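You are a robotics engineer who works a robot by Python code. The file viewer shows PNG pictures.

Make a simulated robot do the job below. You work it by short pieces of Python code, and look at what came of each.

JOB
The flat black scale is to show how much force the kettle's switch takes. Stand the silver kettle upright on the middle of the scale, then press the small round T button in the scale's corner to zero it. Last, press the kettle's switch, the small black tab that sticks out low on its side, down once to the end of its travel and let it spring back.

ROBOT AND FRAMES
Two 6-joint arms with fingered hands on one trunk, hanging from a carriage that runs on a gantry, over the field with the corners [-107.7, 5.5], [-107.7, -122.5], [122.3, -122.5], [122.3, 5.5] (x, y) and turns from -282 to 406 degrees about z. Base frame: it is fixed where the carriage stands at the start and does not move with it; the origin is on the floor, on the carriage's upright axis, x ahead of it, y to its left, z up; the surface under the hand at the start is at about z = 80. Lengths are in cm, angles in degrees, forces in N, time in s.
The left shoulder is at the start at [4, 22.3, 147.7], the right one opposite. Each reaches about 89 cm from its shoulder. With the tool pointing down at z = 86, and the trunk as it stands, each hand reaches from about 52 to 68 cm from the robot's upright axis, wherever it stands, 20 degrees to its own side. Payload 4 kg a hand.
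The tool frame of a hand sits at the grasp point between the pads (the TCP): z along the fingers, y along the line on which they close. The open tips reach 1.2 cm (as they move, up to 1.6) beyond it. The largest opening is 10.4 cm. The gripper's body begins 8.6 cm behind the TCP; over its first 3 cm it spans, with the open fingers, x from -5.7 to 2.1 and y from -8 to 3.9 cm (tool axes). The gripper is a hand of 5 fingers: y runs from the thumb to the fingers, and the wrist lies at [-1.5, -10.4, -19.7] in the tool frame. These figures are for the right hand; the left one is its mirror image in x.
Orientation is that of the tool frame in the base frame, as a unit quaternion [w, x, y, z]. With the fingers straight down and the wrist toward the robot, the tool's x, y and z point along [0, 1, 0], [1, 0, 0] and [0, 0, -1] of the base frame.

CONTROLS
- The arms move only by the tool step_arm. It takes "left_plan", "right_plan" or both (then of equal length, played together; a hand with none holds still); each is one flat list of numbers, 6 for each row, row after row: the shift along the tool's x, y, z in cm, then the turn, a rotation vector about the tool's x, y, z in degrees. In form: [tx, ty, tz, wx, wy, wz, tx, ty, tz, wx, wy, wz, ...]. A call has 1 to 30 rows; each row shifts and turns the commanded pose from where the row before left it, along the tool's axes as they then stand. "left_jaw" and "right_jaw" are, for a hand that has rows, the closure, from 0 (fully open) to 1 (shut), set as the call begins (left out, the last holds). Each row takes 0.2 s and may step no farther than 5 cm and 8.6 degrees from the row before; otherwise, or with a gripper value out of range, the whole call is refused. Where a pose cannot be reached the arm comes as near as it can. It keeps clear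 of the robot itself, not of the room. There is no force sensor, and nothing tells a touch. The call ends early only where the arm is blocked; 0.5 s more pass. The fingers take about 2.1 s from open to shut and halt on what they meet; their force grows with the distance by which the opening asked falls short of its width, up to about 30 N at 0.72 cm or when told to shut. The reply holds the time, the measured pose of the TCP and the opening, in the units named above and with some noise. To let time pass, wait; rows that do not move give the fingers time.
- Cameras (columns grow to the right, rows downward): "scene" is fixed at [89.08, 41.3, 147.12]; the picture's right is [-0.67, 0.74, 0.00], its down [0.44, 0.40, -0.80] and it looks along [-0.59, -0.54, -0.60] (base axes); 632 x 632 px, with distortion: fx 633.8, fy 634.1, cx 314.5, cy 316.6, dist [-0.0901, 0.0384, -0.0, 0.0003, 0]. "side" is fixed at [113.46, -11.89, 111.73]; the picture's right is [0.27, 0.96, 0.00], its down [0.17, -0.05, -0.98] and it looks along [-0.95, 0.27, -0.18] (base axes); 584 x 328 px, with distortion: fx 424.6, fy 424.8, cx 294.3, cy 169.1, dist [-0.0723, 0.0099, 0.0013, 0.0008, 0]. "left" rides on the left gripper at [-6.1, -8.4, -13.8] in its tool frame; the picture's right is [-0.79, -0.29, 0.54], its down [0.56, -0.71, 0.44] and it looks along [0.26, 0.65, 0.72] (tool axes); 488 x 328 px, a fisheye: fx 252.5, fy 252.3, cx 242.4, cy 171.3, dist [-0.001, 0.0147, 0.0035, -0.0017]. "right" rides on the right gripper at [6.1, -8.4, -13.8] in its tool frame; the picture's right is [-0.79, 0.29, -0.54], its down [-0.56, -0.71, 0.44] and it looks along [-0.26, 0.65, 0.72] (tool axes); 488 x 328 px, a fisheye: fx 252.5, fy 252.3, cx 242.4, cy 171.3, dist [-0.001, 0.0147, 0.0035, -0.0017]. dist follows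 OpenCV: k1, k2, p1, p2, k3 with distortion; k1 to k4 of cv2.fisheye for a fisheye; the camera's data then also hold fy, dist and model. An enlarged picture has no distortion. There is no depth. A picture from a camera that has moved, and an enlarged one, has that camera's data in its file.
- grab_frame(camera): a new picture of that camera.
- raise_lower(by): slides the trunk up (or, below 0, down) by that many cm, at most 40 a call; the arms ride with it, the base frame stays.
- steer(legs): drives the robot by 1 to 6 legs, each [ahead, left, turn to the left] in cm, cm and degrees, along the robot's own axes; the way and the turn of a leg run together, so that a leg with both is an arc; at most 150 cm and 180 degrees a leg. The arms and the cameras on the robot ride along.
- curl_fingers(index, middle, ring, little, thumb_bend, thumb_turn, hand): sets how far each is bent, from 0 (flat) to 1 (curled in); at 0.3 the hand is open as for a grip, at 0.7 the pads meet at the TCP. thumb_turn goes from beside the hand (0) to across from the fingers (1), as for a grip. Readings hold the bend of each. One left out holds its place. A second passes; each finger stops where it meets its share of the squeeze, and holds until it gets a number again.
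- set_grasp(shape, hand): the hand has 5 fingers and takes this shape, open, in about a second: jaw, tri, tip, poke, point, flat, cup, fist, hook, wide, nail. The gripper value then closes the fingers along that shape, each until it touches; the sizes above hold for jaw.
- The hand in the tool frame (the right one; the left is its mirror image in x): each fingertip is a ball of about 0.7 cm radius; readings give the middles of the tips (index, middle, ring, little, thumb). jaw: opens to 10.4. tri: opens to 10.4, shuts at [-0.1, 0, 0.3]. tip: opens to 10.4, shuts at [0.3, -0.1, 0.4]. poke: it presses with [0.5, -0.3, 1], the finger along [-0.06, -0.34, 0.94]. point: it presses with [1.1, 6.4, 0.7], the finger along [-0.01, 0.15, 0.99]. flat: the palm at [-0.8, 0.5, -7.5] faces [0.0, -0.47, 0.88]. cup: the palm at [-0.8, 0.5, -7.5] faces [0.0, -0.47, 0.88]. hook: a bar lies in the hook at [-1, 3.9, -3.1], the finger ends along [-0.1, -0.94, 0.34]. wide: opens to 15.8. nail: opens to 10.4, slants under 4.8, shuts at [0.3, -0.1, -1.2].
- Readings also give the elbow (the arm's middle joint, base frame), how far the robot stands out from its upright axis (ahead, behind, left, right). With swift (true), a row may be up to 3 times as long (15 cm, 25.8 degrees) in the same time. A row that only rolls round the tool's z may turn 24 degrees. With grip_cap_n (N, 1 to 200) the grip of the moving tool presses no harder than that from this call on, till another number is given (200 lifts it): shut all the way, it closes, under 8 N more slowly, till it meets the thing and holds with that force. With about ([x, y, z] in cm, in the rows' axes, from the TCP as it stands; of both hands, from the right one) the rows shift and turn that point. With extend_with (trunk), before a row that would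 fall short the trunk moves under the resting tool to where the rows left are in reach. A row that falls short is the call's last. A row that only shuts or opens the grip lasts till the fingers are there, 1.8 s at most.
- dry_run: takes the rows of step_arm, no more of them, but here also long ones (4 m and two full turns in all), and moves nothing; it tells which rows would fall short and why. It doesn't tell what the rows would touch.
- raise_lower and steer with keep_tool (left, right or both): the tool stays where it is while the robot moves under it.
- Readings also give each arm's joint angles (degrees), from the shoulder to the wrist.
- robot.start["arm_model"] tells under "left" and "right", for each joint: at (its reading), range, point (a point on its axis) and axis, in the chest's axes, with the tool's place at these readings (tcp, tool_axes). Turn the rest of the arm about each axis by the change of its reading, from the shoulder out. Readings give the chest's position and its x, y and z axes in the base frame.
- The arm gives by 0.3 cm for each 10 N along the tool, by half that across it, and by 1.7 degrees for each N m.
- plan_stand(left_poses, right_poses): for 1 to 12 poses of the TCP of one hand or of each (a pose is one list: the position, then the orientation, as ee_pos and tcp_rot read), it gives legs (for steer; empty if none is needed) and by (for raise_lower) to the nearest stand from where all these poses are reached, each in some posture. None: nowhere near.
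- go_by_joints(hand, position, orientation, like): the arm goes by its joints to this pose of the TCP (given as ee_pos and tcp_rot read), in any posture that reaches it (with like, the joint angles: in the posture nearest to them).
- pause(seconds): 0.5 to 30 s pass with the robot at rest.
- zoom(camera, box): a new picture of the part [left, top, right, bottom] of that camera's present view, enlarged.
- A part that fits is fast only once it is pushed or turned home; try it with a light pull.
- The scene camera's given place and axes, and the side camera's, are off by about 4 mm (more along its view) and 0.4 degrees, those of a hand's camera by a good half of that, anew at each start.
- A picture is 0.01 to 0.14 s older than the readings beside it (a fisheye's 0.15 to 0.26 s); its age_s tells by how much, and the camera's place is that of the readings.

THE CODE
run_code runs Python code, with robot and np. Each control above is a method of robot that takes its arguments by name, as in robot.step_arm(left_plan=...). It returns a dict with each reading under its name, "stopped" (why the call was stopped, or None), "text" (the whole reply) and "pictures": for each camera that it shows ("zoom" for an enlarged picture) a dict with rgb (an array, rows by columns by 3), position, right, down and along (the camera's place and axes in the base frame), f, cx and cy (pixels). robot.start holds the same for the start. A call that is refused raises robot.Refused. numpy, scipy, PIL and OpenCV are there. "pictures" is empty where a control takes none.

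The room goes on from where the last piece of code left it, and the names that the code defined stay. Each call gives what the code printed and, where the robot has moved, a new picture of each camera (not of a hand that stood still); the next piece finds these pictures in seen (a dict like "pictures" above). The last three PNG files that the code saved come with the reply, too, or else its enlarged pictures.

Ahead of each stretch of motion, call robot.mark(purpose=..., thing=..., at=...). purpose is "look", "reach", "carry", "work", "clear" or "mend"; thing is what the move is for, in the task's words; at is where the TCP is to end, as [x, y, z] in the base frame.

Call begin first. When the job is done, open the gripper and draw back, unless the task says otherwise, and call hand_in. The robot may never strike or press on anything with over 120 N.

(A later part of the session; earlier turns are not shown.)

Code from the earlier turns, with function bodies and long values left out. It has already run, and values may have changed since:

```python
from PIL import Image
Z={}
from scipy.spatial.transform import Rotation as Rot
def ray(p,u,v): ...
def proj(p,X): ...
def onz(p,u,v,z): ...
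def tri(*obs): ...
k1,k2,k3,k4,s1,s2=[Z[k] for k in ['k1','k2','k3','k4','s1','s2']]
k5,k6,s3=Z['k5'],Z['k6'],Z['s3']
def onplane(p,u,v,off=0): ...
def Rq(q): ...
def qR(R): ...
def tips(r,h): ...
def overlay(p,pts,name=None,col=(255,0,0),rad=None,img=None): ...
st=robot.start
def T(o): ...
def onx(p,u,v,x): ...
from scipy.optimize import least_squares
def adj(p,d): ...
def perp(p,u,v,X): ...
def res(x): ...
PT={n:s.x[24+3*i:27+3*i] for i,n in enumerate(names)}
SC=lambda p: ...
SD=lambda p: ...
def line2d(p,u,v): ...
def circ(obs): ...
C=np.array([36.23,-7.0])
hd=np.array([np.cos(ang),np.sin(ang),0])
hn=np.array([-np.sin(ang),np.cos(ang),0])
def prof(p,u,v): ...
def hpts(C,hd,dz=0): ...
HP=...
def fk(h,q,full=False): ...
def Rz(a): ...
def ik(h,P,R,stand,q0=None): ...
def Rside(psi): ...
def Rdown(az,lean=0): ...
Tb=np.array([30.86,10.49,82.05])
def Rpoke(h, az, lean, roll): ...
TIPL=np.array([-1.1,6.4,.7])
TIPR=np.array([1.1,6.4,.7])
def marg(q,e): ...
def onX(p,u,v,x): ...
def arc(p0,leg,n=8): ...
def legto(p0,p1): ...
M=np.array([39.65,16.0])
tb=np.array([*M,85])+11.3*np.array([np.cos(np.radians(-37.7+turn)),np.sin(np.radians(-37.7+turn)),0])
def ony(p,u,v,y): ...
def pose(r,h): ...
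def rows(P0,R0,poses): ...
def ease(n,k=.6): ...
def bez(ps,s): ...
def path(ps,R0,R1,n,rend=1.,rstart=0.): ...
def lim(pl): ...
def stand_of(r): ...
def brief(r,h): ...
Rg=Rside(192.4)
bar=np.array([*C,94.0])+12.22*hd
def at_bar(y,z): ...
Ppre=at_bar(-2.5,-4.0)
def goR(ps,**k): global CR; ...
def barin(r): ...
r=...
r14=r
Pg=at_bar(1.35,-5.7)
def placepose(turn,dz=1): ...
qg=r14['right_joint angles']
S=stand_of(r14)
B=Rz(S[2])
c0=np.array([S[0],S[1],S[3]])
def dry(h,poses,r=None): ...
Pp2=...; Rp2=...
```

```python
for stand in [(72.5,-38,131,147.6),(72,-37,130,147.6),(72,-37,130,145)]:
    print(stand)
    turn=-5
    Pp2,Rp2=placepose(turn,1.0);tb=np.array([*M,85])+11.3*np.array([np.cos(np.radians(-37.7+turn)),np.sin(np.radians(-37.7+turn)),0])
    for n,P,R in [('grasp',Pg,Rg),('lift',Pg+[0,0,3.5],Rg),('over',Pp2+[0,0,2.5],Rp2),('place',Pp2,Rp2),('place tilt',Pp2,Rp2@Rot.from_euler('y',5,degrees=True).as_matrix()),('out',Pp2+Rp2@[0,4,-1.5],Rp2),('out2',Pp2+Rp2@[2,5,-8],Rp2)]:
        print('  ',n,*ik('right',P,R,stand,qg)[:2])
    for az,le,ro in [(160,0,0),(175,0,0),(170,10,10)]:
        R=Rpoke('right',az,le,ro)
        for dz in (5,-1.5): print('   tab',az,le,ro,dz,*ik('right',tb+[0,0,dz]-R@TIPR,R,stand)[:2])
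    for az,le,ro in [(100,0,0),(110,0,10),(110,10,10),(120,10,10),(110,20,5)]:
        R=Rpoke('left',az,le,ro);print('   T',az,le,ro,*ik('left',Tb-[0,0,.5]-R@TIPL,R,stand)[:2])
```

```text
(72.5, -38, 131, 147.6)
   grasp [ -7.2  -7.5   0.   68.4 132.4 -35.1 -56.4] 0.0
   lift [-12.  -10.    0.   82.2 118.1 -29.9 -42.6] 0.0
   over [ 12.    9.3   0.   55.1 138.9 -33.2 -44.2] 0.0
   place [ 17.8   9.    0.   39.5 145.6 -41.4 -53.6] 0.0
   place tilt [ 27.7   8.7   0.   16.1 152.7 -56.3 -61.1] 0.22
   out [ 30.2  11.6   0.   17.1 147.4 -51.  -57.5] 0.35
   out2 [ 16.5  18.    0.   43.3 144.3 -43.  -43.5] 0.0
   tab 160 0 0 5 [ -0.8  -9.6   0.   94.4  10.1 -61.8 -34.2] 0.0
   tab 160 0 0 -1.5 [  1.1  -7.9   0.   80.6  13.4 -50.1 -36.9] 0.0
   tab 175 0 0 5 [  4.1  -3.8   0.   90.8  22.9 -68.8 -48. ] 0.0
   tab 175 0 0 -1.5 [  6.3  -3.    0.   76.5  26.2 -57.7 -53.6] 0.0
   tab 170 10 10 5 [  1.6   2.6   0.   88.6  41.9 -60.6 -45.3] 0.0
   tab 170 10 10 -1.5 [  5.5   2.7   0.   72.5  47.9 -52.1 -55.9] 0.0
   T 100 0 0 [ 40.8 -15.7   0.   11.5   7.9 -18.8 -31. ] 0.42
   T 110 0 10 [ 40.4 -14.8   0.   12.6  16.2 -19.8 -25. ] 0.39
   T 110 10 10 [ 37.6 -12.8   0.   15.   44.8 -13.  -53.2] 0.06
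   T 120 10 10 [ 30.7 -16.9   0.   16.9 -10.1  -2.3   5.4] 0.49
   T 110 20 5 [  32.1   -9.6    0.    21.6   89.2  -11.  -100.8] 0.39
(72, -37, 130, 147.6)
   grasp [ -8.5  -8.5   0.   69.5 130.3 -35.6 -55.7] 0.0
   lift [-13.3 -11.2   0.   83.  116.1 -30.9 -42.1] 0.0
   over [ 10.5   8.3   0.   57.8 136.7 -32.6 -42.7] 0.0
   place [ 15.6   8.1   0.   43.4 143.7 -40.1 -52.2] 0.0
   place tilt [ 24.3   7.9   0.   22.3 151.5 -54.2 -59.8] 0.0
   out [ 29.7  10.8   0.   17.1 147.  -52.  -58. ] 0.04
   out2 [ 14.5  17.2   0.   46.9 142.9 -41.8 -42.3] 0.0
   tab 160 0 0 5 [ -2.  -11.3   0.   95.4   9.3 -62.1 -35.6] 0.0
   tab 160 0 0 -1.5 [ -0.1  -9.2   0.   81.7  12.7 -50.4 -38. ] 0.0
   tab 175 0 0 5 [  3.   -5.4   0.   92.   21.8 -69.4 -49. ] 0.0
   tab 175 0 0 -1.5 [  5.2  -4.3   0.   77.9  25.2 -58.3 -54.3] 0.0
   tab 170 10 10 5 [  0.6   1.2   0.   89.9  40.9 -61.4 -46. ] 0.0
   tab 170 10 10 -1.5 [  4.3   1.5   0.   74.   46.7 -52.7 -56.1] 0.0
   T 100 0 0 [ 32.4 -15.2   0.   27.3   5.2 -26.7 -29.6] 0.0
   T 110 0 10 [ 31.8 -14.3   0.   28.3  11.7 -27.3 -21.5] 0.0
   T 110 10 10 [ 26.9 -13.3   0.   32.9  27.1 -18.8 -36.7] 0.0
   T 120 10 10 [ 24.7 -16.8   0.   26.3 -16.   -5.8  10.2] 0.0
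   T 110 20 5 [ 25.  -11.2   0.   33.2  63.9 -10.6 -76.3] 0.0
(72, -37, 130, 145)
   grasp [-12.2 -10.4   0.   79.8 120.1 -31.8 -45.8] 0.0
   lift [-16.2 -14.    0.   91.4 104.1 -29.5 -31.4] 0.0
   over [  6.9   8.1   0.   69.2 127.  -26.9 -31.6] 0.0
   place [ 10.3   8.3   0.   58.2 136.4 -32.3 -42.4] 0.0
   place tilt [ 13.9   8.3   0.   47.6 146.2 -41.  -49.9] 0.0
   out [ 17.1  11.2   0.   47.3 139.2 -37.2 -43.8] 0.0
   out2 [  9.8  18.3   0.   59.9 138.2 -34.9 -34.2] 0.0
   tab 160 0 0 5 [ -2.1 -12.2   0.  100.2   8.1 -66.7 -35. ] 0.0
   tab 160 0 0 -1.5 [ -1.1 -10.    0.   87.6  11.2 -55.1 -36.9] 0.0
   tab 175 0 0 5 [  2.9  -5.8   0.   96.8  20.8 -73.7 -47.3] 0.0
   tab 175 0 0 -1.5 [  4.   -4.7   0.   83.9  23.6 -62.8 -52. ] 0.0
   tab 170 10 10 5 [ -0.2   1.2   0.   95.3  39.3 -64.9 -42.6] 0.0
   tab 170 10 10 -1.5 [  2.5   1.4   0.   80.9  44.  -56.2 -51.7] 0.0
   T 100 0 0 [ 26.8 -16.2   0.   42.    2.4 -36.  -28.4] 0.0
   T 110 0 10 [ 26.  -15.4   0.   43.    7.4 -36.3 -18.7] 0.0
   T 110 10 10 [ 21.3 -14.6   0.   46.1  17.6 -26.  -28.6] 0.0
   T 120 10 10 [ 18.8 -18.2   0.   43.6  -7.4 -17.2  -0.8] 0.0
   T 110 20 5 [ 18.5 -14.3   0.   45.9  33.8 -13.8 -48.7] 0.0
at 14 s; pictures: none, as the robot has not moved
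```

```python
for stand in [(72.5,-37.5,130,147.6),(72.5,-37.5,130,144.6),(72.5,-37.5,130,142.6)]:
    print(stand)
    for az,le,ro in [(90,10,10),(90,15,20),(80,10,10),(80,20,10),(100,15,25),(100,20,20),(110,15,30),(70,15,10),(90,25,15)]:
        R=Rpoke('left',az,le,ro);a=ik('left',Tb-[0,0,.5]-R@TIPL,R,stand,[25,-5,0,45,40,-30,-50]);b=ik('left',Tb+[0,0,8]-R@TIPL-4*R[:,1],R,stand,[25,-5,0,45,40,-30,-50]);print('   T',az,le,ro,a[0],a[1],'wrist',a[2][5].round(0),'elb',a[2][3].round(0),'above',b[0][1],b[1])
```

```text
(72.5, -37.5, 130, 147.6)
   T 90 10 10 [ 39.1  -7.1   0.   18.1  54.2 -31.  -73.4] 1.98 wrist [ 27. -11.  99.] elb [ 41. -28. 123.] above -7.1 0.0
   T 90 15 20 [ 37.4  -4.6   0.   19.7  66.2 -35.4 -76.1] 3.59 wrist [ 26. -13.  98.] elb [ 40. -29. 122.] above -3.1 0.0
   T 80 10 10 [ 40.4  -6.1   0.   18.4  53.6 -37.2 -79.4] 3.63 wrist [ 25. -11. 100.] elb [ 40. -28. 124.] above -3.7 0.0
   T 80 20 10 [ 37.2  -3.9   0.   20.2  70.  -36.9 -92.8] 4.37 wrist [ 26. -13.  98.] elb [ 40. -30. 122.] above -0.8 0.0
   T 100 15 25 [ 35.6  -5.    0.   20.1  71.6 -31.2 -71.3] 2.66 wrist [ 28. -13.  97.] elb [ 41. -30. 121.] above -5.6 0.0
   T 100 20 20 [ 33.8  -4.9   0.   20.9  80.8 -27.9 -83.6] 2.37 wrist [ 30. -14.  95.] elb [ 41. -30. 121.] above -6.5 0.0
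   T 110 15 30 [ 33.6  -5.6   0.   20.7  79.  -26.5 -68.9] 1.9 wrist [ 30. -14.  95.] elb [ 42. -30. 121.] above -8.8 0.0
   T 70 15 10 [ 40.3  -4.4   0.   19.2  59.  -42.3 -90. ] 5.76 wrist [ 24. -12. 100.] elb [ 39. -28. 123.] above -0.1 0.63
   T 90 25 15 [ 33.9  -3.4   0.   21.3  83.6 -32.6 -95. ] 3.86 wrist [ 29. -15.  96.] elb [ 41. -31. 121.] above -2.1 0.0
(72.5, -37.5, 130, 144.6)
   T 90 10 10 [ 41.3  -6.8   0.   18.1  52.6 -35.  -70.5] 0.18 wrist [ 25. -10.  98.] elb [ 40. -27. 121.] above -7.8 0.0
   T 90 15 20 [ 39.3  -4.1   0.   19.8  65.4 -39.1 -73.9] 1.8 wrist [ 25. -12.  96.] elb [ 39. -29. 120.] above -3.7 0.0
   T 80 10 10 [ 42.5  -5.7   0.   18.4  52.5 -41.2 -76.9] 1.93 wrist [ 24. -10.  99.] elb [ 39. -27. 121.] above -4.2 0.0
   T 80 20 10 [ 39.1  -3.4   0.   20.2  69.3 -40.4 -90.6] 2.57 wrist [ 25. -12.  96.] elb [ 39. -29. 120.] above -1.4 0.0
   T 100 15 25 [ 37.4  -4.5   0.   20.2  70.7 -34.8 -69. ] 0.78 wrist [ 27. -13.  95.] elb [ 40. -29. 119.] above -6.4 0.0
   T 100 20 20 [ 35.4  -4.3   0.   20.9  79.9 -31.3 -81.4] 0.39 wrist [ 28. -13.  94.] elb [ 40. -30. 118.] above -7.5 0.0
   T 110 15 30 [ 32.4  -5.5   0.   26.3  72.8 -30.2 -61.1] 0.0 wrist [ 29. -13.  94.] elb [ 42. -31. 117.] above -10.0 0.0
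   T 70 15 10 [ 42.3  -4.    0.   19.2  58.4 -46.  -87.9] 4.09 wrist [ 23. -11.  99.] elb [ 38. -28. 121.] above -0.3 0.0
   T 90 25 15 [ 35.4  -2.8   0.   21.3  83.2 -35.9 -93.1] 1.93 wrist [ 27. -14.  94.] elb [ 40. -31. 118.] above -3.0 0.0
(72.5, -37.5, 130, 142.6)
   T 90 10 10 [ 32.2  -8.    0.   38.2  40.6 -42.6 -57.1] 0.0 wrist [ 25. -10.  98.] elb [ 43. -30. 115.] above -8.3 0.0
   T 90 15 20 [ 40.6  -3.8   0.   19.8  64.9 -41.7 -72.3] 0.66 wrist [ 24. -11.  96.] elb [ 39. -28. 118.] above -4.0 0.0
   T 80 10 10 [ 44.   -5.5   0.   18.4  51.9 -43.9 -75.3] 0.86 wrist [23. -9. 99.] elb [ 39. -27. 120.] above -4.5 0.0
   T 80 20 10 [ 40.3  -3.    0.   20.2  68.8 -42.9 -89. ] 1.42 wrist [ 23. -12.  95.] elb [ 38. -29. 118.] above -1.7 0.0
   T 100 15 25 [ 31.8  -5.2   0.   33.6  60.8 -38.9 -57.1] 0.0 wrist [ 26. -12.  94.] elb [ 42. -31. 115.] above -7.0 0.0
   T 100 20 20 [ 27.   -5.9   0.   39.9  62.8 -34.2 -62.6] 0.0 wrist [ 28. -13.  93.] elb [ 44. -33. 113.] above -8.2 0.0
   T 110 15 30 [ 24.5  -7.4   0.   43.8  56.2 -33.5 -43.7] 0.0 wrist [ 29. -13.  94.] elb [ 45. -33. 113.] above -10.7 0.0
   T 70 15 10 [ 43.7  -3.7   0.   19.3  58.  -48.6 -86.4] 3.04 wrist [ 22. -10.  98.] elb [ 38. -27. 120.] above -0.5 0.0
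   T 90 25 15 [ 36.5  -2.4   0.   21.3  82.8 -38.2 -91.7] 0.69 wrist [ 26. -14.  93.] elb [ 39. -30. 117.] above -3.5 0.0
at 14 s; pictures: none, as the robot has not moved
```

```python
robot.mark(purpose='mend',thing='silver kettle (room for the right arm to reach its handle)',at=[float(v) for v in pose(r14,'right')[0]])
S=stand_of(r14);L=legto(S[:3],(72.5,-38.2,131.2));print(S,L)
r=robot.steer(legs=[L],keep_tool='right');print(r['text']);print(barin(r))
```

```text
(72.58, -35.19, np.float64(121.20548456481967), 147.6) [-2.3846361134041296, 1.8447318240770898, 9.994515435180318]
time: 16.4
left_ee_pos: [13.35, -18.52, 102.61]
left_tcp_rot: [-0.001, -0.35, 0.937, 0.001]
left_opening: 10.37
left_shape: jaw
left_bend: [0.3, 0.3, 0.3, 0.3, 0.3, 0.98]
left_fingertips: [[-1.09, 5.83, 0.3], [1.0, 5.88, 0.37], [3.05, 5.89, 0.04], [5.49, 5.51, -1.82], [-0.01, -5.87, 0.2]]
left_joint angles: [9.9, 8.6, 0.0, 99.9, 8.0, -72.7, 1.6]
left_elbow: [43.69, -46.55, 114.57]
right_ee_pos: [43.2, -0.27, 93.9]
right_tcp_rot: [0.703, 0.075, -0.703, 0.075]
right_opening: 2.79
right_shape: hook
right_bend: [0.75, 0.73, 0.74, 0.77, 0.77, 0.13]
right_fingertips: [[0.82, 1.81, -2.45], [-0.99, 1.99, -2.03], [-2.74, 1.49, -2.52], [-4.56, 0.87, -3.79], [4.86, 4.81, -4.25]]
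right_joint angles: [-2.8, -3.1, 0.0, 64.9, 134.5, -35.4, -53.8]
right_elbow: [84.42, -20.77, 112.89]
trunk travel left (down, up): [-65.0, 15.0]
robot x, y, heading: [72.69, -38.1, 130.8]
stands out: [61.1, 9.4, 38.1, 28.2]
chest position: [72.4, -38.11, 147.67]
chest axes: [[-0.6554, 0.7553, 0.0001], [-0.7553, -0.6554, -0.0002], [-0.0001, -0.0002, 1.0]]
[ 0.1  -2.94 -3.79]
at 16 s; pictures: scene, left, side
```

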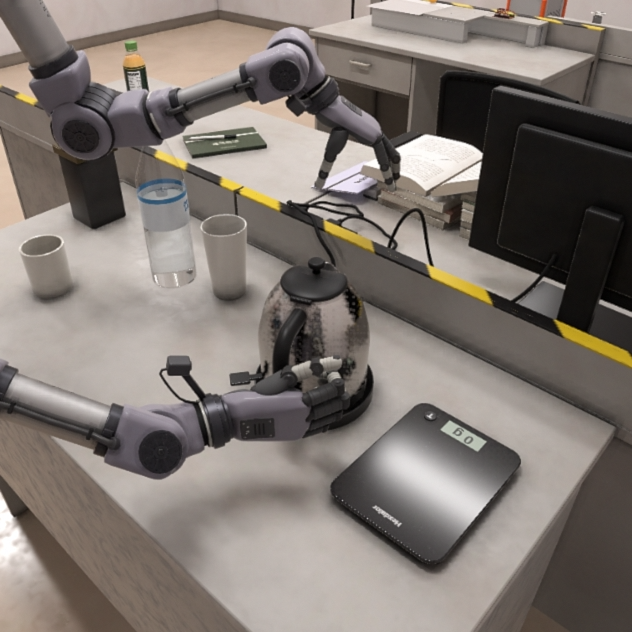

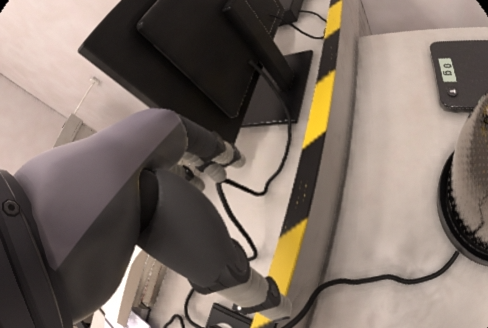

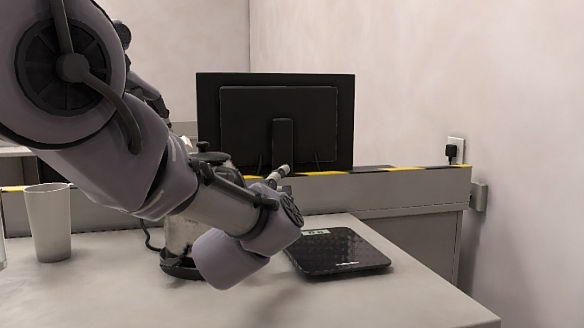

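```python
CR=pose(r,'right')
robot.mark(purpose='reach',thing='silver kettle (its handle)',at=[float(v) for v in at_bar(1.35,-5.7)])
ps=path([CR[0],at_bar(-.3,-5.0),at_bar(1.35,-5.35)],CR[1],Rg,6)
d=robot.dry_run(right_plan=rows(*CR,ps))['text'].split('\n')[0];print(d)
if 'every row' in d:
    r=goR(ps,right_jaw=.1);brief(r,'right');print(barin(r))
    Z['g1']=robot.zoom(camera='scene',box=[220,270,380,430])['pictures']['zoom']
    Z['g3']=robot.zoom(camera='right',box=[140,90,360,310])['pictures']['zoom']
```

```text
every row is in reach
t 18.0 stopped None pos [42.55, -4.81, 93.99] rot [0.703, 0.075, -0.703, 0.075] open 3.61 
bend [0.69, 0.6, 0.65, 0.72, 0.77, 0.13] tips [[0.91, 2.7, -1.9], [-1.02, 3.02, -1.28], [-2.81, 2.46, -1.76], [-4.77, 1.74, -3.33], [4.86, 4.81, -4.25]] 
q [-7.5, -7.1, 0.0, 68.7, 132.7, -35.2, -56.3] chest [72.4, -38.13, 147.67]
[ 0.01  1.36 -5.39]
at 18 s; pictures: scene, right, side, 053_zoom.png, 054_zoom.png
```

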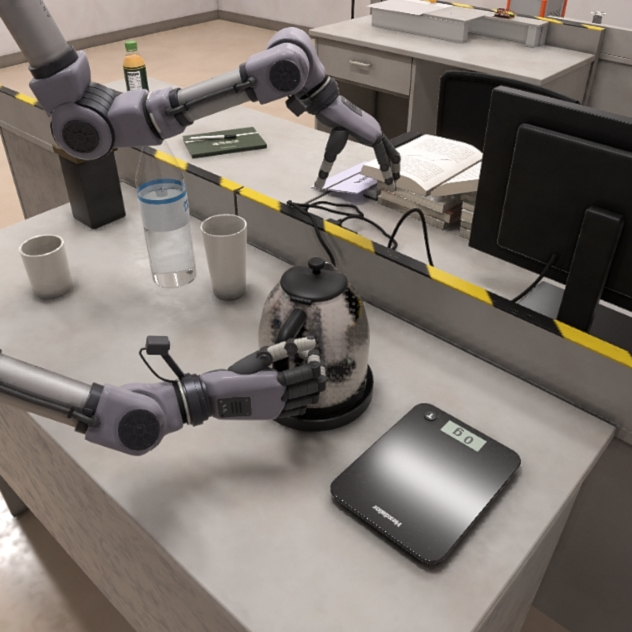

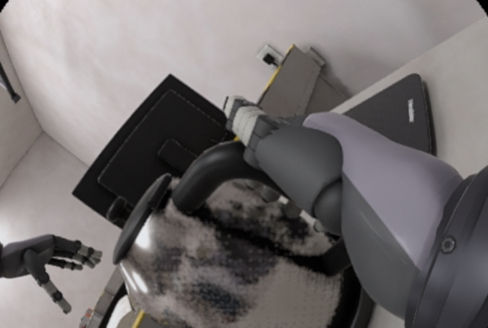

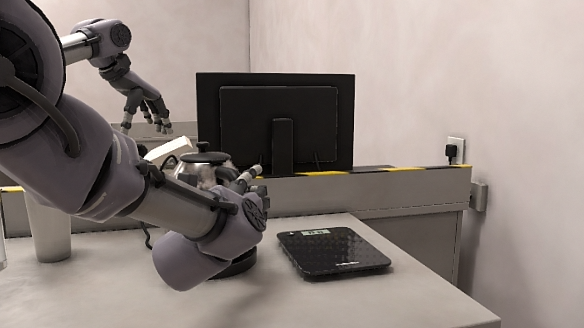

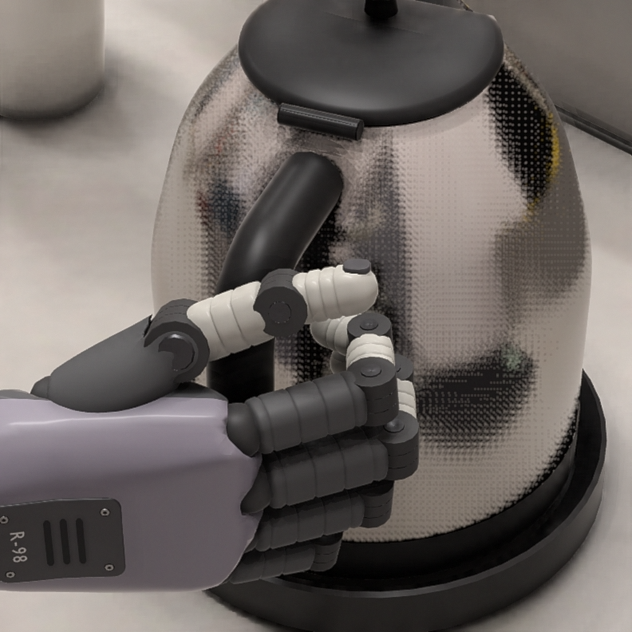

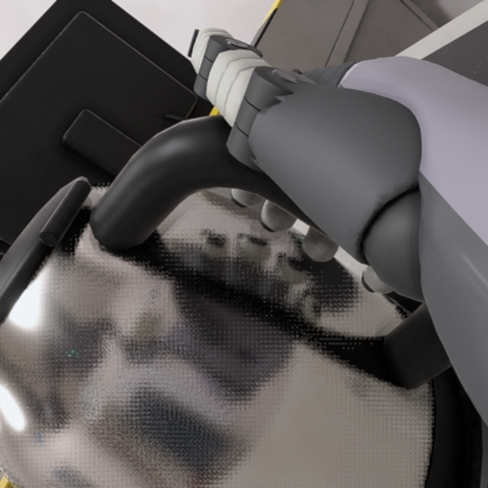

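```python
KREF=Z['g1']
ps=[(CR[0]+Rg@np.array([0,0,d]),Rg) for d in (0.05,.15,.28,.4,.4,.4,.4,.4,.4,.4,.4)]
r=goR(ps,right_jaw=1);brief(r,'right');print(barin(r));rG=r
Z['g1']=robot.zoom(camera='scene',box=[220,270,380,430])['pictures']['zoom']
Z['g3']=robot.zoom(camera='right',box=[140,90,360,310])['pictures']['zoom']
```

```text
t 21.1 stopped None pos [42.25, -4.8, 94.16] rot [0.706, 0.078, -0.7, 0.073] open 0.8 
bend [0.89, 0.95, 0.93, 0.82, 0.77, 0.12] tips [[0.75, 0.13, -4.26], [-1.03, -0.29, -4.99], [-2.77, -0.43, -5.31], [-4.43, 0.36, -4.66], [4.97, 4.8, -4.3]] 
q [-6.6, -7.3, 0.0, 67.2, 133.9, -35.9, -57.8] chest [72.38, -38.1, 147.67]
[-0.13  1.28 -5.68]
at 21 s; pictures: scene, right, side, 057_zoom.png, 058_zoom.png
```

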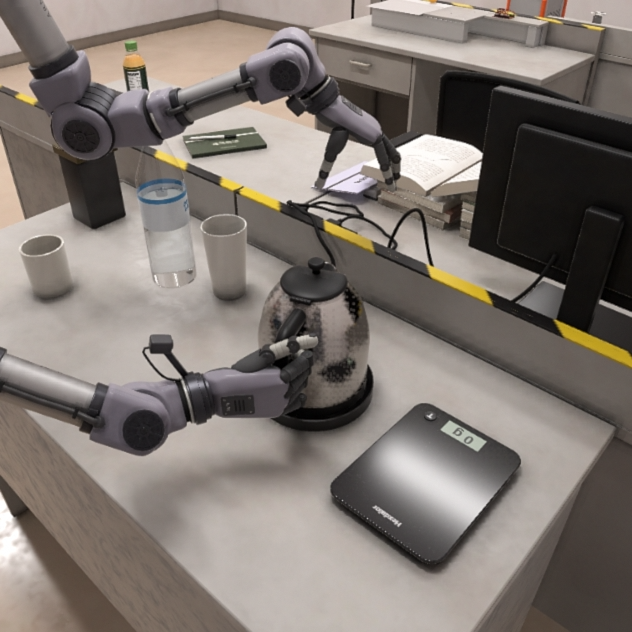

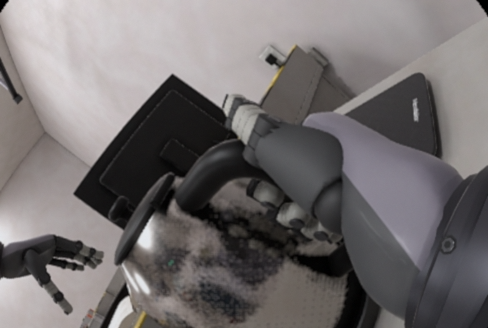

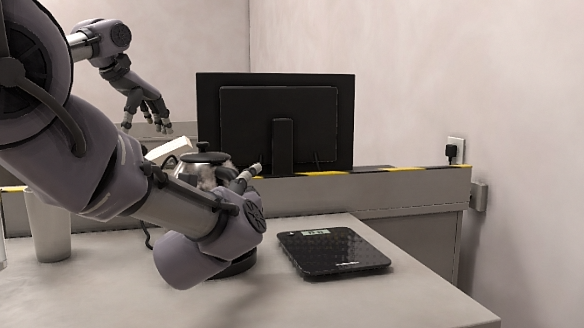

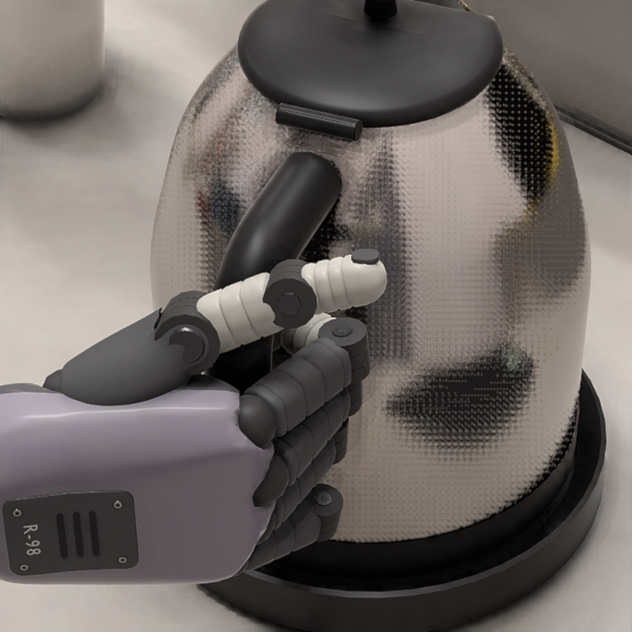

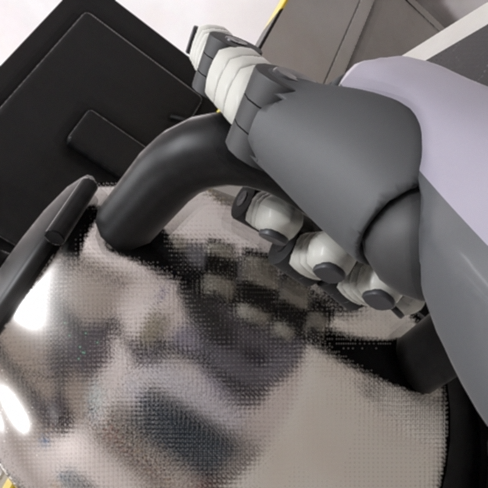

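```python
GREF={'right':Z['g3'],'scene':Z['g1']}
robot.mark(purpose='carry',thing='silver kettle',at=[float(v) for v in placepose(-8,1)[0]])
def tilt(PR,deg,piv,axis):
    Q=Rot.from_rotvec(np.radians(deg)*np.array(axis)).as_matrix();return piv+Q@(PR[0]-piv),Q@PR[1]
# +deg about hn raises the kettle's far side
print((Rot.from_rotvec(.1*hn).as_matrix()@(-hd)).round(2))
ps=[]
for s in ease(7):
    P,R=tilt(CR,2*min(1,s*2),bar,hn);ps.append((P+[0,0,3.2*s],R))
d=robot.dry_run(right_plan=rows(*CR,ps))['text'].split('\n')[0];print(d)
if 'every row' in d:
    r=goR(ps);brief(r,'right');P,R=pose(r,'right');print('err',(P-CR[0]).round(2),np.degrees(Rot.from_matrix(R@CR[1].T).as_rotvec()).round(2))
    Z['g1']=robot.zoom(camera='scene',box=[220,245,410,435])['pictures']['zoom']
    Z['g2']=robot.zoom(camera='side',box=[140,115,300,290])['pictures']['zoom']
    Z['g3']=robot.zoom(camera='right',box=[140,90,360,310])['pictures']['zoom']
```

```text
[-0.92 -0.38  0.1 ]
every row is in reach
t 23.0 stopped None pos [42.31, -4.91, 97.47] rot [0.71, 0.075, -0.696, 0.078] open 0.47 
bend [0.94, 1.0, 0.99, 0.86, 0.8, 0.13] tips [[0.61, -0.62, -4.97], [-1.01, -0.79, -6.1], [-2.66, -0.86, -6.07], [-4.36, 0.01, -5.07], [3.95, 5.34, -4.38]] 
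q [-11.1, -9.3, 0.0, 79.7, 122.3, -31.3, -45.4] chest [72.42, -38.15, 147.66]
err [ 0.1  -0.01  0.06] [ 0.4  -0.75  0.02]
at 23 s; pictures: scene, right, side, 062_zoom.png, 063_zoom.png, 064_zoom.png
```

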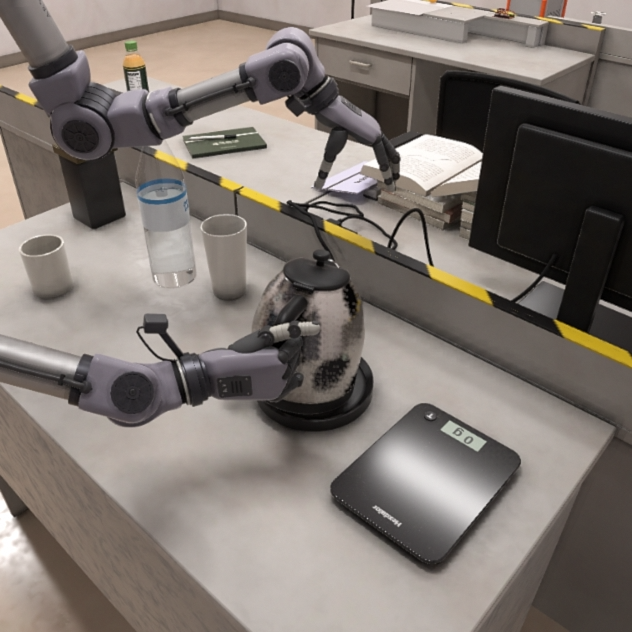

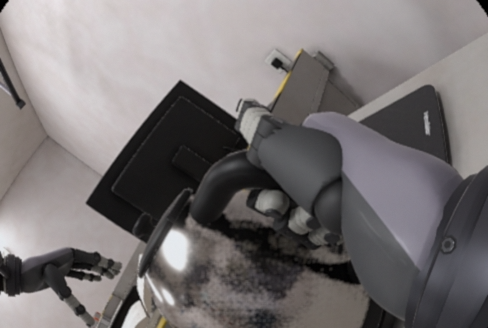

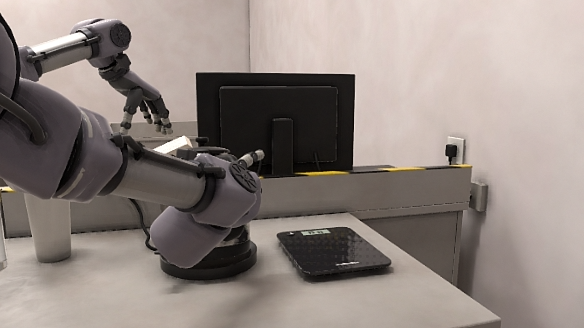

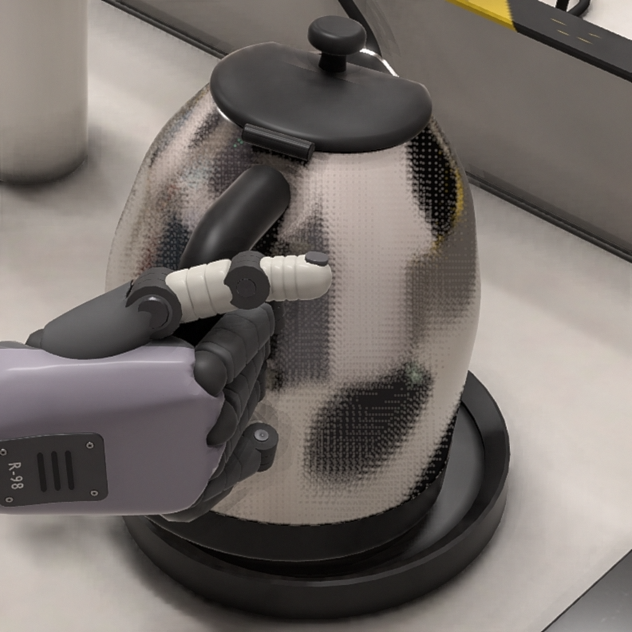

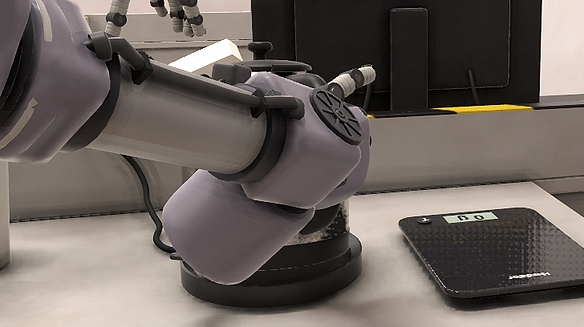

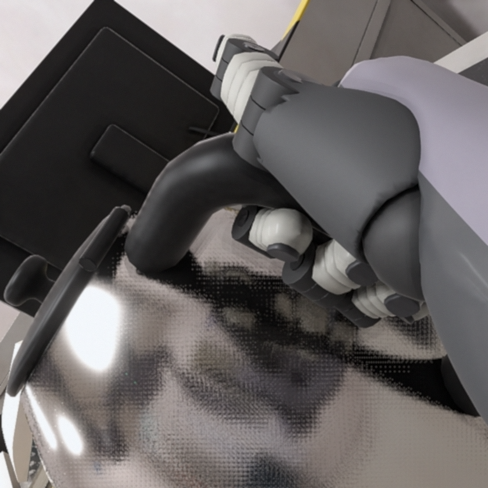

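```python
r23=r
def oncyl(p,u,v,rad):
    o,d=ray(p,u,v);w=o[:2]-C;a=d[:2]@d[:2];b=w@d[:2];c=w@w-rad**2;t=(-b-np.sqrt(b*b-a*c))/a;return (o+t*d).round(2)
print([oncyl(SC(k1),*uv,7.9) for uv in [(320,539),(400,528),(450,505),(480,480)]],[oncyl(SD(k3),*uv,7.9) for uv in [(200,211),(260,214),(330,210),(420,187)]])
Z['g4']=robot.zoom(camera='left',box=[400,60,488,300])['pictures']['zoom']
Z['g5']=robot.zoom(camera='side',box=[170,130,270,186])['pictures']['zoom']
Z['g6']=robot.zoom(camera='side',box=[160,220,280,290])['pictures']['zoom']
```

```text
[array([42.34, -1.99, 83.8 ]), array([39.62,  0.13, 83.87]), array([37.15,  0.85, 83.91]), array([35.07,  0.81, 83.9 ])] [array([ 42.93, -11.18,  83.81]), array([43.93, -8.76, 83.8 ]), array([44.05, -5.86, 83.71]), array([42.12, -1.74, 83.57])]
at 23 s; pictures: 066_zoom.png, 067_zoom.png, 068_zoom.png
```

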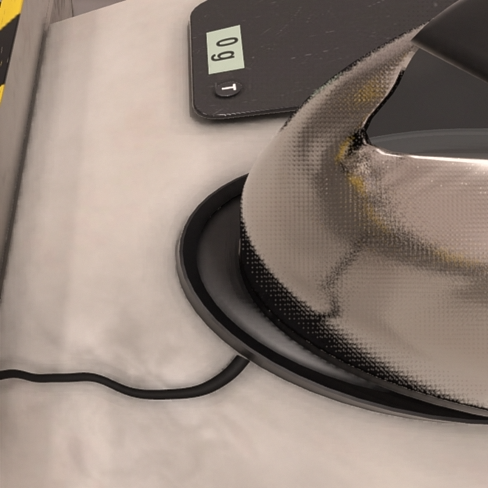

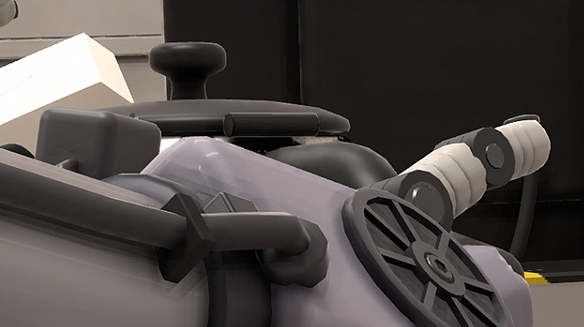

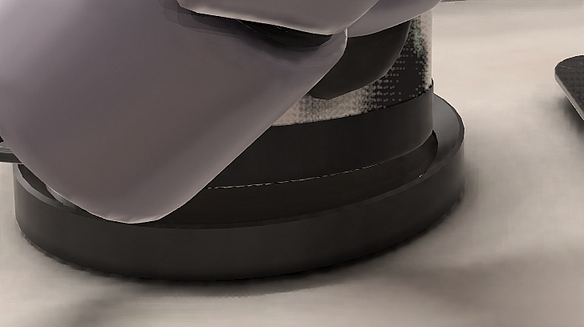

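```python
print(tri((SC(k6),204,278),(SD(k4),275,110)),tri((SC(k6),323,304),(SD(k4),337,103)))
KP={'knob':PT['knob'],'hR':PT['hR'],'hL':tri((SC(k6),204,278),(SD(k4),275,110))[0],'A':PT['A'],'B':PT['B'],'C':PT['C'],'D':PT['D']}
O=np.array([*C,81.6])
PZ=[81.6,83,85,88,91,93.6,96,98,99.5];PRAD=[7.88,7.9,7.98,8.02,7.97,7.56,6.76,5.6,4.5]
def kfit(points=(),circles=(),sil=(),x0=None):
    def f(x):
        R=Rot.from_rotvec(np.radians(x[3:6])).as_matrix();t=x[:3];out=[]
        def loc(p,u,v):
            o,d=ray(p,u,v);return R.T@(o-t)+O,R.T@d
        for n,p,u,v in points:
            o,d=loc(p,u,v);w=KP[n]-o;out+=list(w-d*(w@d))
        for z,rad,p,u,v in circles:
            o,d=loc(p,u,v);th=np.linspace(0,2*np.pi,1440);X=np.stack([C[0]+rad*np.cos(th),C[1]+rad*np.sin(th),z+0*th],1)
            w=o[:2]-C;a=d[:2]@d[:2];b=w@d[:2];c=w@w-rad**2;disc=b*b-a*c
            tt=(-b-np.sqrt(max(disc,0)))/a;out.append(((o+tt*d)[2]-z)*np.sqrt(a)*min(1,np.sqrt(max(disc,0)/a)/rad+.2))
        for p,u,v in sil:
            o,d=loc(p,u,v);tc=((C-o[:2])@d[:2])/(d[:2]@d[:2]);X=o+np.outer(tc+np.linspace(-8,8,161),d)
            out.append((np.linalg.norm(X[:,:2]-C,axis=1)-np.interp(X[:,2],PZ,PRAD)).min())
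        return np.array(out)
    s=least_squares(f,np.r_[O,0,0,0] if x0 is None else x0,diff_step=None,x_scale=[1,1,1,5,5,5])
    R=Rot.from_rotvec(np.radians(s.x[3:6])).as_matrix()
    print('bottom centre',s.x[:3].round(2),'axis',R[:,2].round(3),'tilt',np.degrees(np.arccos(R[2,2])).round(1),'toward',np.degrees(np.arctan2(R[1,2],R[0,2])).round(0),'rotvec',s.x[3:].round(1),'lowest',(s.x[2]-7.88*np.hypot(R[0,2],R[1,2])).round(2),'rms',np.sqrt(np.mean(s.fun**2)).round(3))
    return s.x[:3],R
g1,g5,g6,g4=SC(Z['g1']),SD(Z['g5']),SD(Z['g6']),Z['g4']
Kt,KR=kfit(points=[('knob',g1,338,28),('knob',g5,188,44),('hR',g1,310,152),('hR',g5,318,123),('hL',g1,244,131),('hL',g5,227,125)],
 circles=[(83.8,7.93,g1,300,524),(83.8,7.93,g1,380,508),(83.8,7.93,g1,230,517),(83.8,7.93,g6,280,126),(83.8,7.93,g6,340,118),(83.8,7.93,g6,400,103)],
 sil=[(g1,106,290),(g1,481,290),(g1,470,200),(g1,471,365),(g6,433,50),(g4,240,215)])
def kcyl(p,u,v,rad,Kt,KR):
    o,d=ray(p,u,v);o=KR.T@(o-Kt)+O;d=KR.T@d;w=o[:2]-C;a=d[:2]@d[:2];b=w@d[:2];c=w@w-rad**2;t=(-b-np.sqrt(b*b-a*c))/a;return (o+t*d).round(2)
print('band bottom',[kcyl(g6,*uv,7.85,Kt,KR) for uv in [(215,188),(280,183),(340,173),(400,155)]],kcyl(g1,300,562,7.85,Kt,KR))
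print('rim top',oncyl(g6,240,227,9.0),oncyl(g6,240,281,9.0),oncyl(SC(k1),300,585,9.0))
```

```text
(array([41.31, -6.46, 99.83]), [0.01, 0.01]) (array([40.27, -3.76, 99.84]), [0.01, 0.01])
bottom centre [38.52 -7.54 82.85] axis [-0.158  0.026  0.987] tilt 9.2 toward 171.0 rotvec [-1.4 -9.1 -1.2] lowest 81.59 rms 0.065
band bottom [array([44.02, -7.98, 81.7 ]), array([43.97, -5.68, 81.7 ]), array([43.24, -3.46, 81.73]), array([41.29, -1.  , 81.8 ])] [40.92 -0.7  81.74]
rim top [45.2  -7.79 82.2 ] [45.19 -7.86 80.09] [43.67 -1.94 82.1 ]
at 23 s; pictures: none, as the robot has not moved
```

```python
H0=hpts(C,hd)
def inhand(r,Kt,KR):
    P,R=pose(r,'right');H=(H0-O)@KR.T+Kt
    print(np.hstack([np.array(HP),((H-P)@R).round(2)]));print('axis in tool',(R.T@KR[:,2]).round(3),'centre',((Kt+KR@[0,0,8]-P)@R).round(2))
    return H
inhand(rG,O,np.eye(3));H=inhand(r23,Kt,KR)
im=overlay(Z['g3'],H,rad=1.08);im=overlay(Z['g3'],tips(r23,'right'),rad=.7,col=(0,255,0),img=im)
Image.fromarray(im).resize((976,976)).save('a.png')
Z['g7']=robot.zoom(camera='scene',box=[225,300,335,410])['pictures']['zoom']
Image.fromarray(overlay(SC(Z['g7']),H,rad=1.08)).resize((976,976)).save('b.png')
```

```text
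[[ 5.5  97.9   3.73  0.13  0.96]
 [ 7.5  98.1   3.94  0.48 -1.  ]
 [ 9.3  97.95  3.81  0.8  -2.78]
 [10.8  97.2   3.06  1.05 -4.26]
 [11.7  95.6   1.47  1.2  -5.16]
 [12.   93.5  -0.63  1.24 -5.47]
 [12.2  91.   -3.13  1.25 -5.68]
 [12.25 88.5  -5.63  1.24 -5.75]
 [11.7  87.   -7.13  1.13 -5.22]
 [10.   86.2  -7.94  0.83 -3.56]
 [ 8.   85.6  -8.55  0.47 -1.59]]
axis in tool [1.    0.008 0.008] centre [-4.6  -0.91  6.31]
[[ 5.500e+00  9.790e+01  2.200e+00  7.000e-02  1.350e+00]
 [ 7.500e+00  9.810e+01  2.710e+00  4.000e-01 -5.700e-01]
 [ 9.300e+00  9.795e+01  2.850e+00  6.700e-01 -2.350e+00]
 [ 1.080e+01  9.720e+01  2.340e+00  8.600e-01 -3.930e+00]
 [ 1.170e+01  9.560e+01  9.100e-01  9.100e-01 -5.080e+00]
 [ 1.200e+01  9.350e+01 -1.110e+00  8.400e-01 -5.730e+00]
 [ 1.220e+01  9.100e+01 -3.540e+00  7.300e-01 -6.340e+00]
 [ 1.225e+01  8.850e+01 -5.990e+00  5.900e-01 -6.810e+00]
 [ 1.170e+01  8.700e+01 -7.550e+00  4.200e-01 -6.530e+00]
 [ 1.000e+01  8.620e+01 -8.610e+00  1.100e-01 -5.000e+00]
 [ 8.000e+00  8.560e+01 -9.510e+00 -2.400e-01 -3.160e+00]]
axis in tool [0.984 0.057 0.168] centre [-6.84 -1.26  5.32]
at 23 s; pictures: a.png, b.png
```

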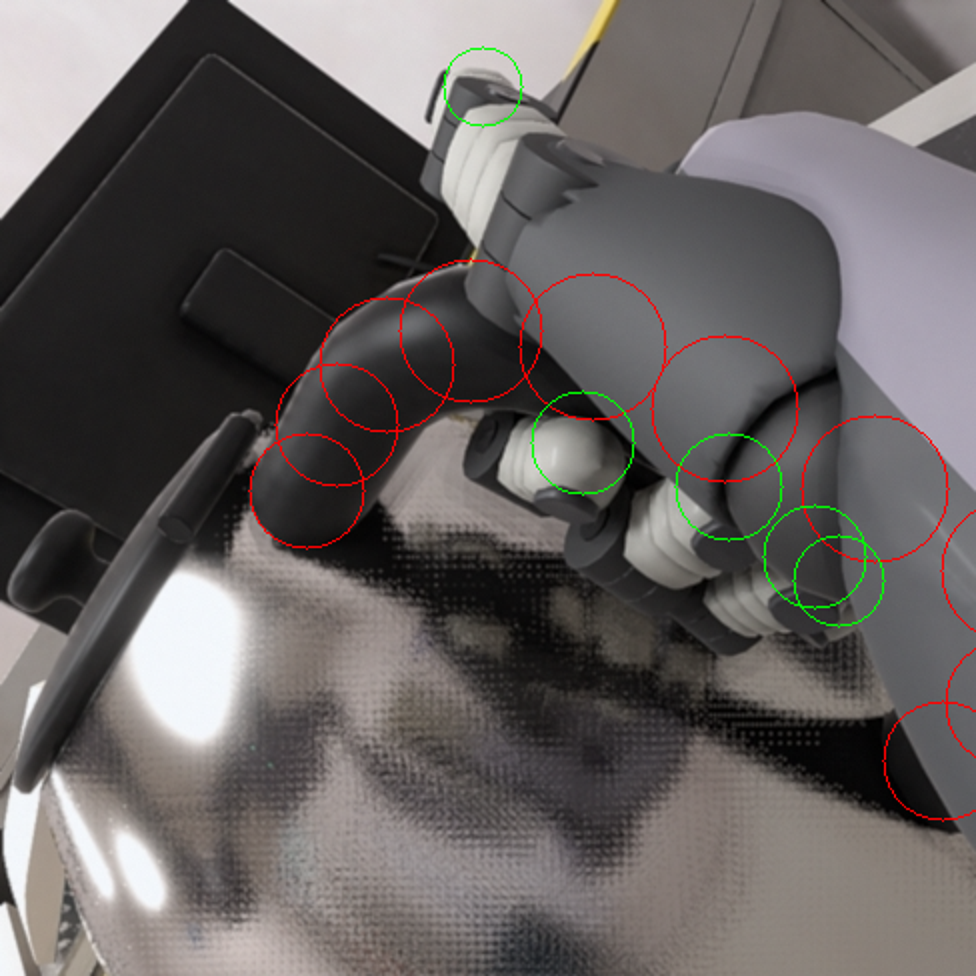

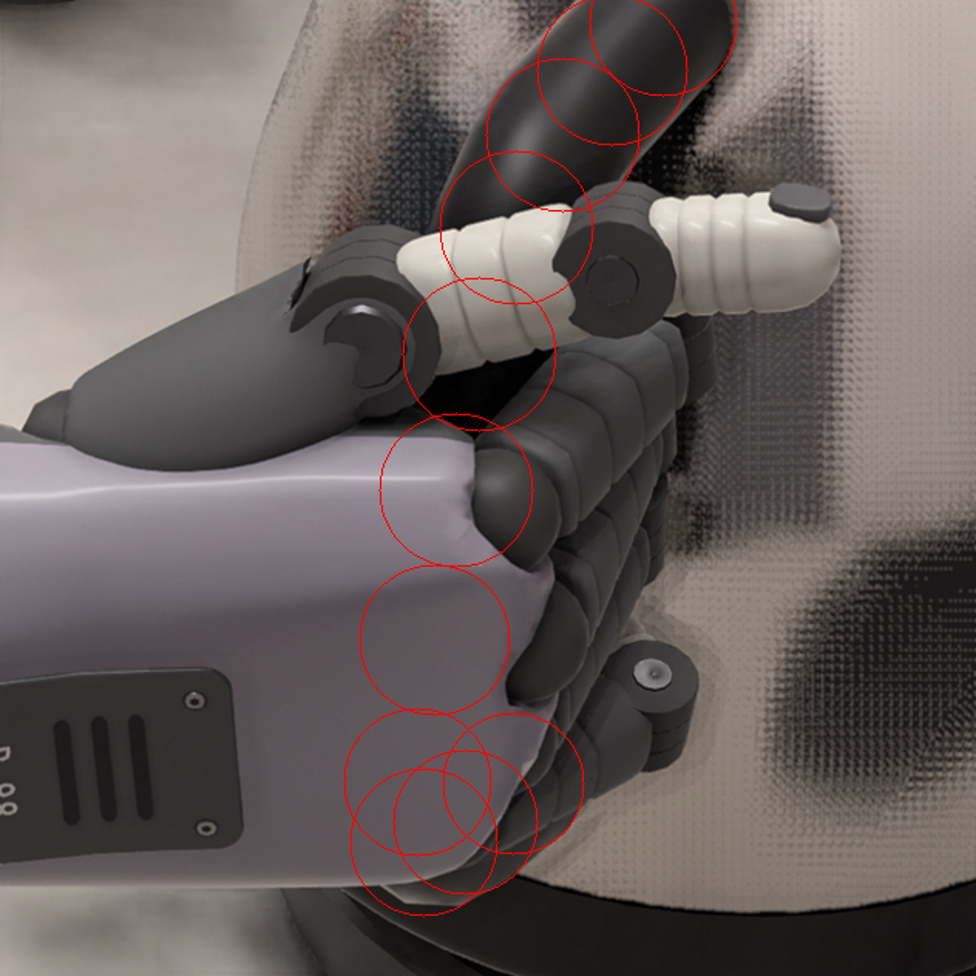

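```python
def upright(KR):
    a=KR[:,2];ax=np.cross(a,[0,0,1]);return ax/np.linalg.norm(ax),np.degrees(np.arccos(a[2]))
ax,an=upright(KR);piv=H[5]
ps=[]
for s in ease(7):
    P,R=tilt(CR,(an+1.5)*s,piv,ax);ps.append((P+[0,0,.2*s],R))
print('expected bottom',tilt((Kt,KR),an,piv,ax)[0].round(2))
d=robot.dry_run(right_plan=rows(*CR,ps))['text'].split('\n')[0];print(d)
def err(r,h,Cm):
    P,R=pose(r,h);print('err',(P-Cm[0]).round(2),np.degrees(Rot.from_matrix(R@Cm[1].T).as_rotvec()).round(2))
if 'every row' in d:
    r=goR(ps);brief(r,'right');err(r,'right',CR)
    Z['g1']=robot.zoom(camera='scene',box=[220,225,420,425])['pictures']['zoom']
    Z['g5']=robot.zoom(camera='side',box=[160,120,280,187])['pictures']['zoom']
    Z['g6']=robot.zoom(camera='side',box=[160,215,280,285])['pictures']['zoom']
```

```text
expected bottom [36.51 -7.21 84.34]
every row is in reach
t 25.3 stopped None pos [42.6, -5.0, 98.52] rot [0.772, 0.092, -0.626, 0.061] open 0.22 
bend [0.99, 1.0, 1.0, 0.89, 0.81, 0.14] tips [[0.58, -1.14, -5.66], [-0.96, -0.95, -6.69], [-2.62, -1.05, -6.86], [-4.31, -0.22, -5.36], [3.87, 5.36, -4.34]] 
q [-5.8, -6.9, 0.0, 65.0, 143.5, -46.6, -61.2] chest [72.43, -38.16, 147.67]
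err [ 0.09 -0.06 -0.01] [ 0.23 -0.34 -0.04]
at 25 s; pictures: scene, right, side, 072_zoom.png, 073_zoom.png, 074_zoom.png
```

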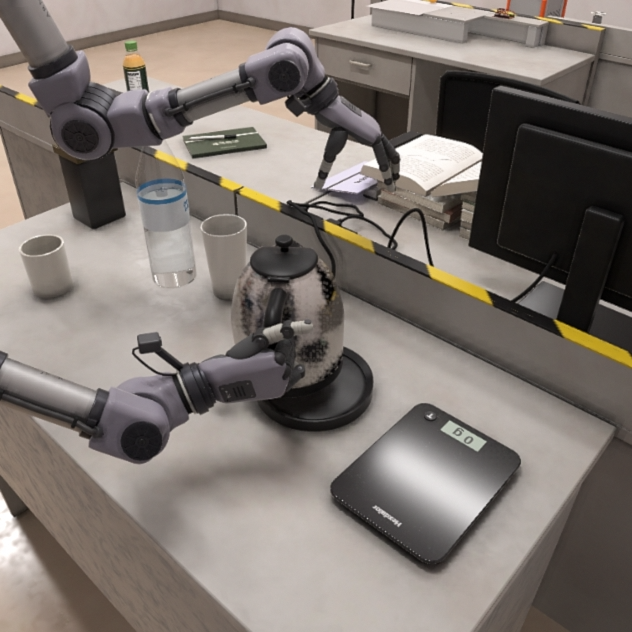

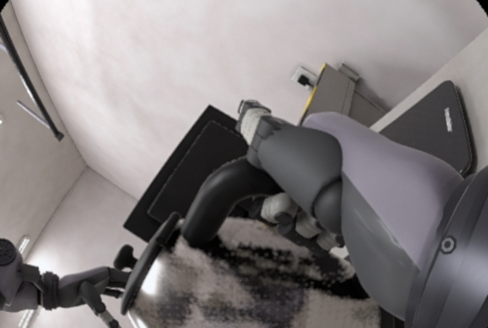

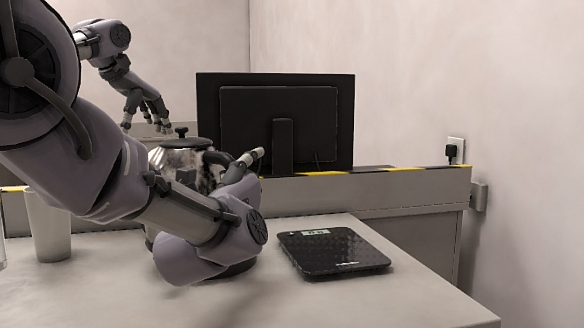

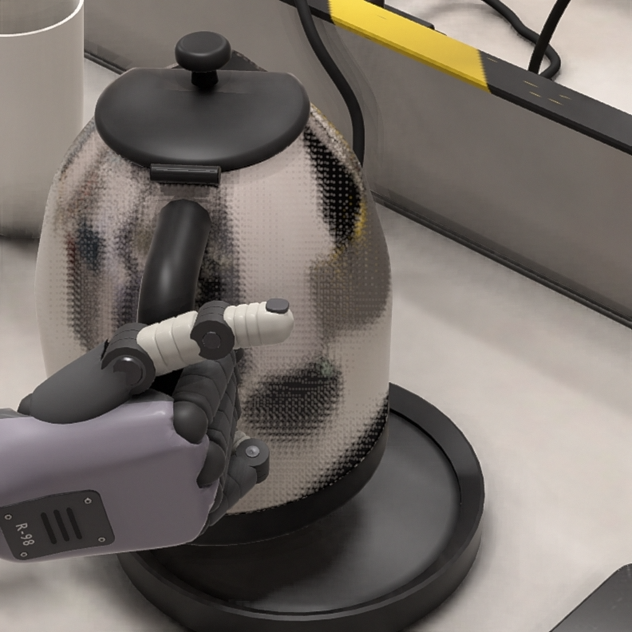

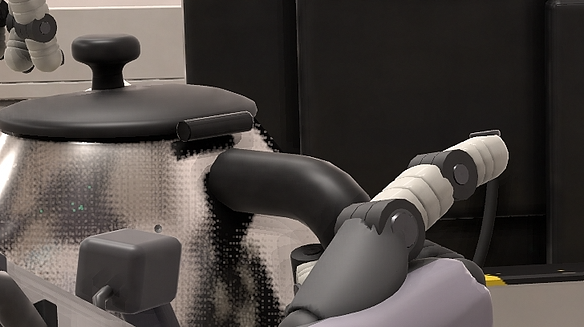

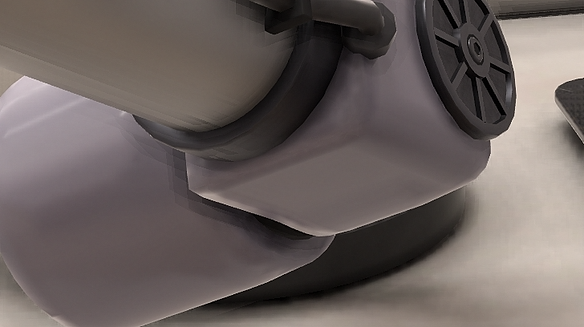

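```python
r25=r
g1,g5=SC(Z['g1']),SD(Z['g5'])
Kt,KR=kfit(points=[('knob',g1,203,44),('knob',g5,105,38),('hR',g1,219,176),('hR',g5,251,121),('hL',g1,151,172),('hL',g5,183,130)],
 circles=[(83.8,7.93,g1,240,513),(83.8,7.93,g1,300,498),(83.8,7.93,g1,350,468),(81.7,7.85,g1,230,546),(81.7,7.85,g1,300,530)],
 sil=[(g1,36,290),(g1,392,300),(g1,388,390),(g1,380,220),(g1,46,200),(g1,45,360)])
np.set_printoptions(suppress=True)
H=inhand(r25,Kt,KR)
Z['g3']=robot.zoom(camera='right',box=[100,108,360,328])['pictures']['zoom']
im=overlay(Z['g3'],H,rad=1.08);im=overlay(Z['g3'],tips(r25,'right'),rad=.7,col=(0,255,0),img=im)
Image.fromarray(im).resize((976,976)).save('a.png')
g=robot.zoom(camera='scene',box=[220,225,420,425])['pictures']['zoom']
Image.fromarray(np.hstack([Z['g1']['rgb'],g['rgb']])).save('b.png')
```

```text
bottom centre [ 37.89 -10.29  84.64] axis [ 0.028 -0.006  1.   ] tilt 1.7 toward -12.0 rotvec [ 0.5  1.6 14. ] lowest 84.41 rms 0.036
[[ 5.5  97.9   2.34 -1.96  0.76]
 [ 7.5  98.1   2.81 -1.13 -1.01]
 [ 9.3  97.95  2.91 -0.4  -2.66]
 [10.8  97.2   2.37  0.17 -4.15]
 [11.7  95.6   0.92  0.45 -5.24]
 [12.   93.5  -1.1   0.46 -5.87]
 [12.2  91.   -3.53  0.41 -6.48]
 [12.25 88.5  -5.98  0.29 -6.96]
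 [11.7  87.   -7.53 -0.01 -6.73]
 [10.   86.2  -8.55 -0.75 -5.33]
 [ 8.   85.6  -9.42 -1.6  -3.63]]
axis in tool [0.983 0.054 0.173] centre [-6.58 -4.66  4.28]
at 25 s; pictures: a.png, b.png
```

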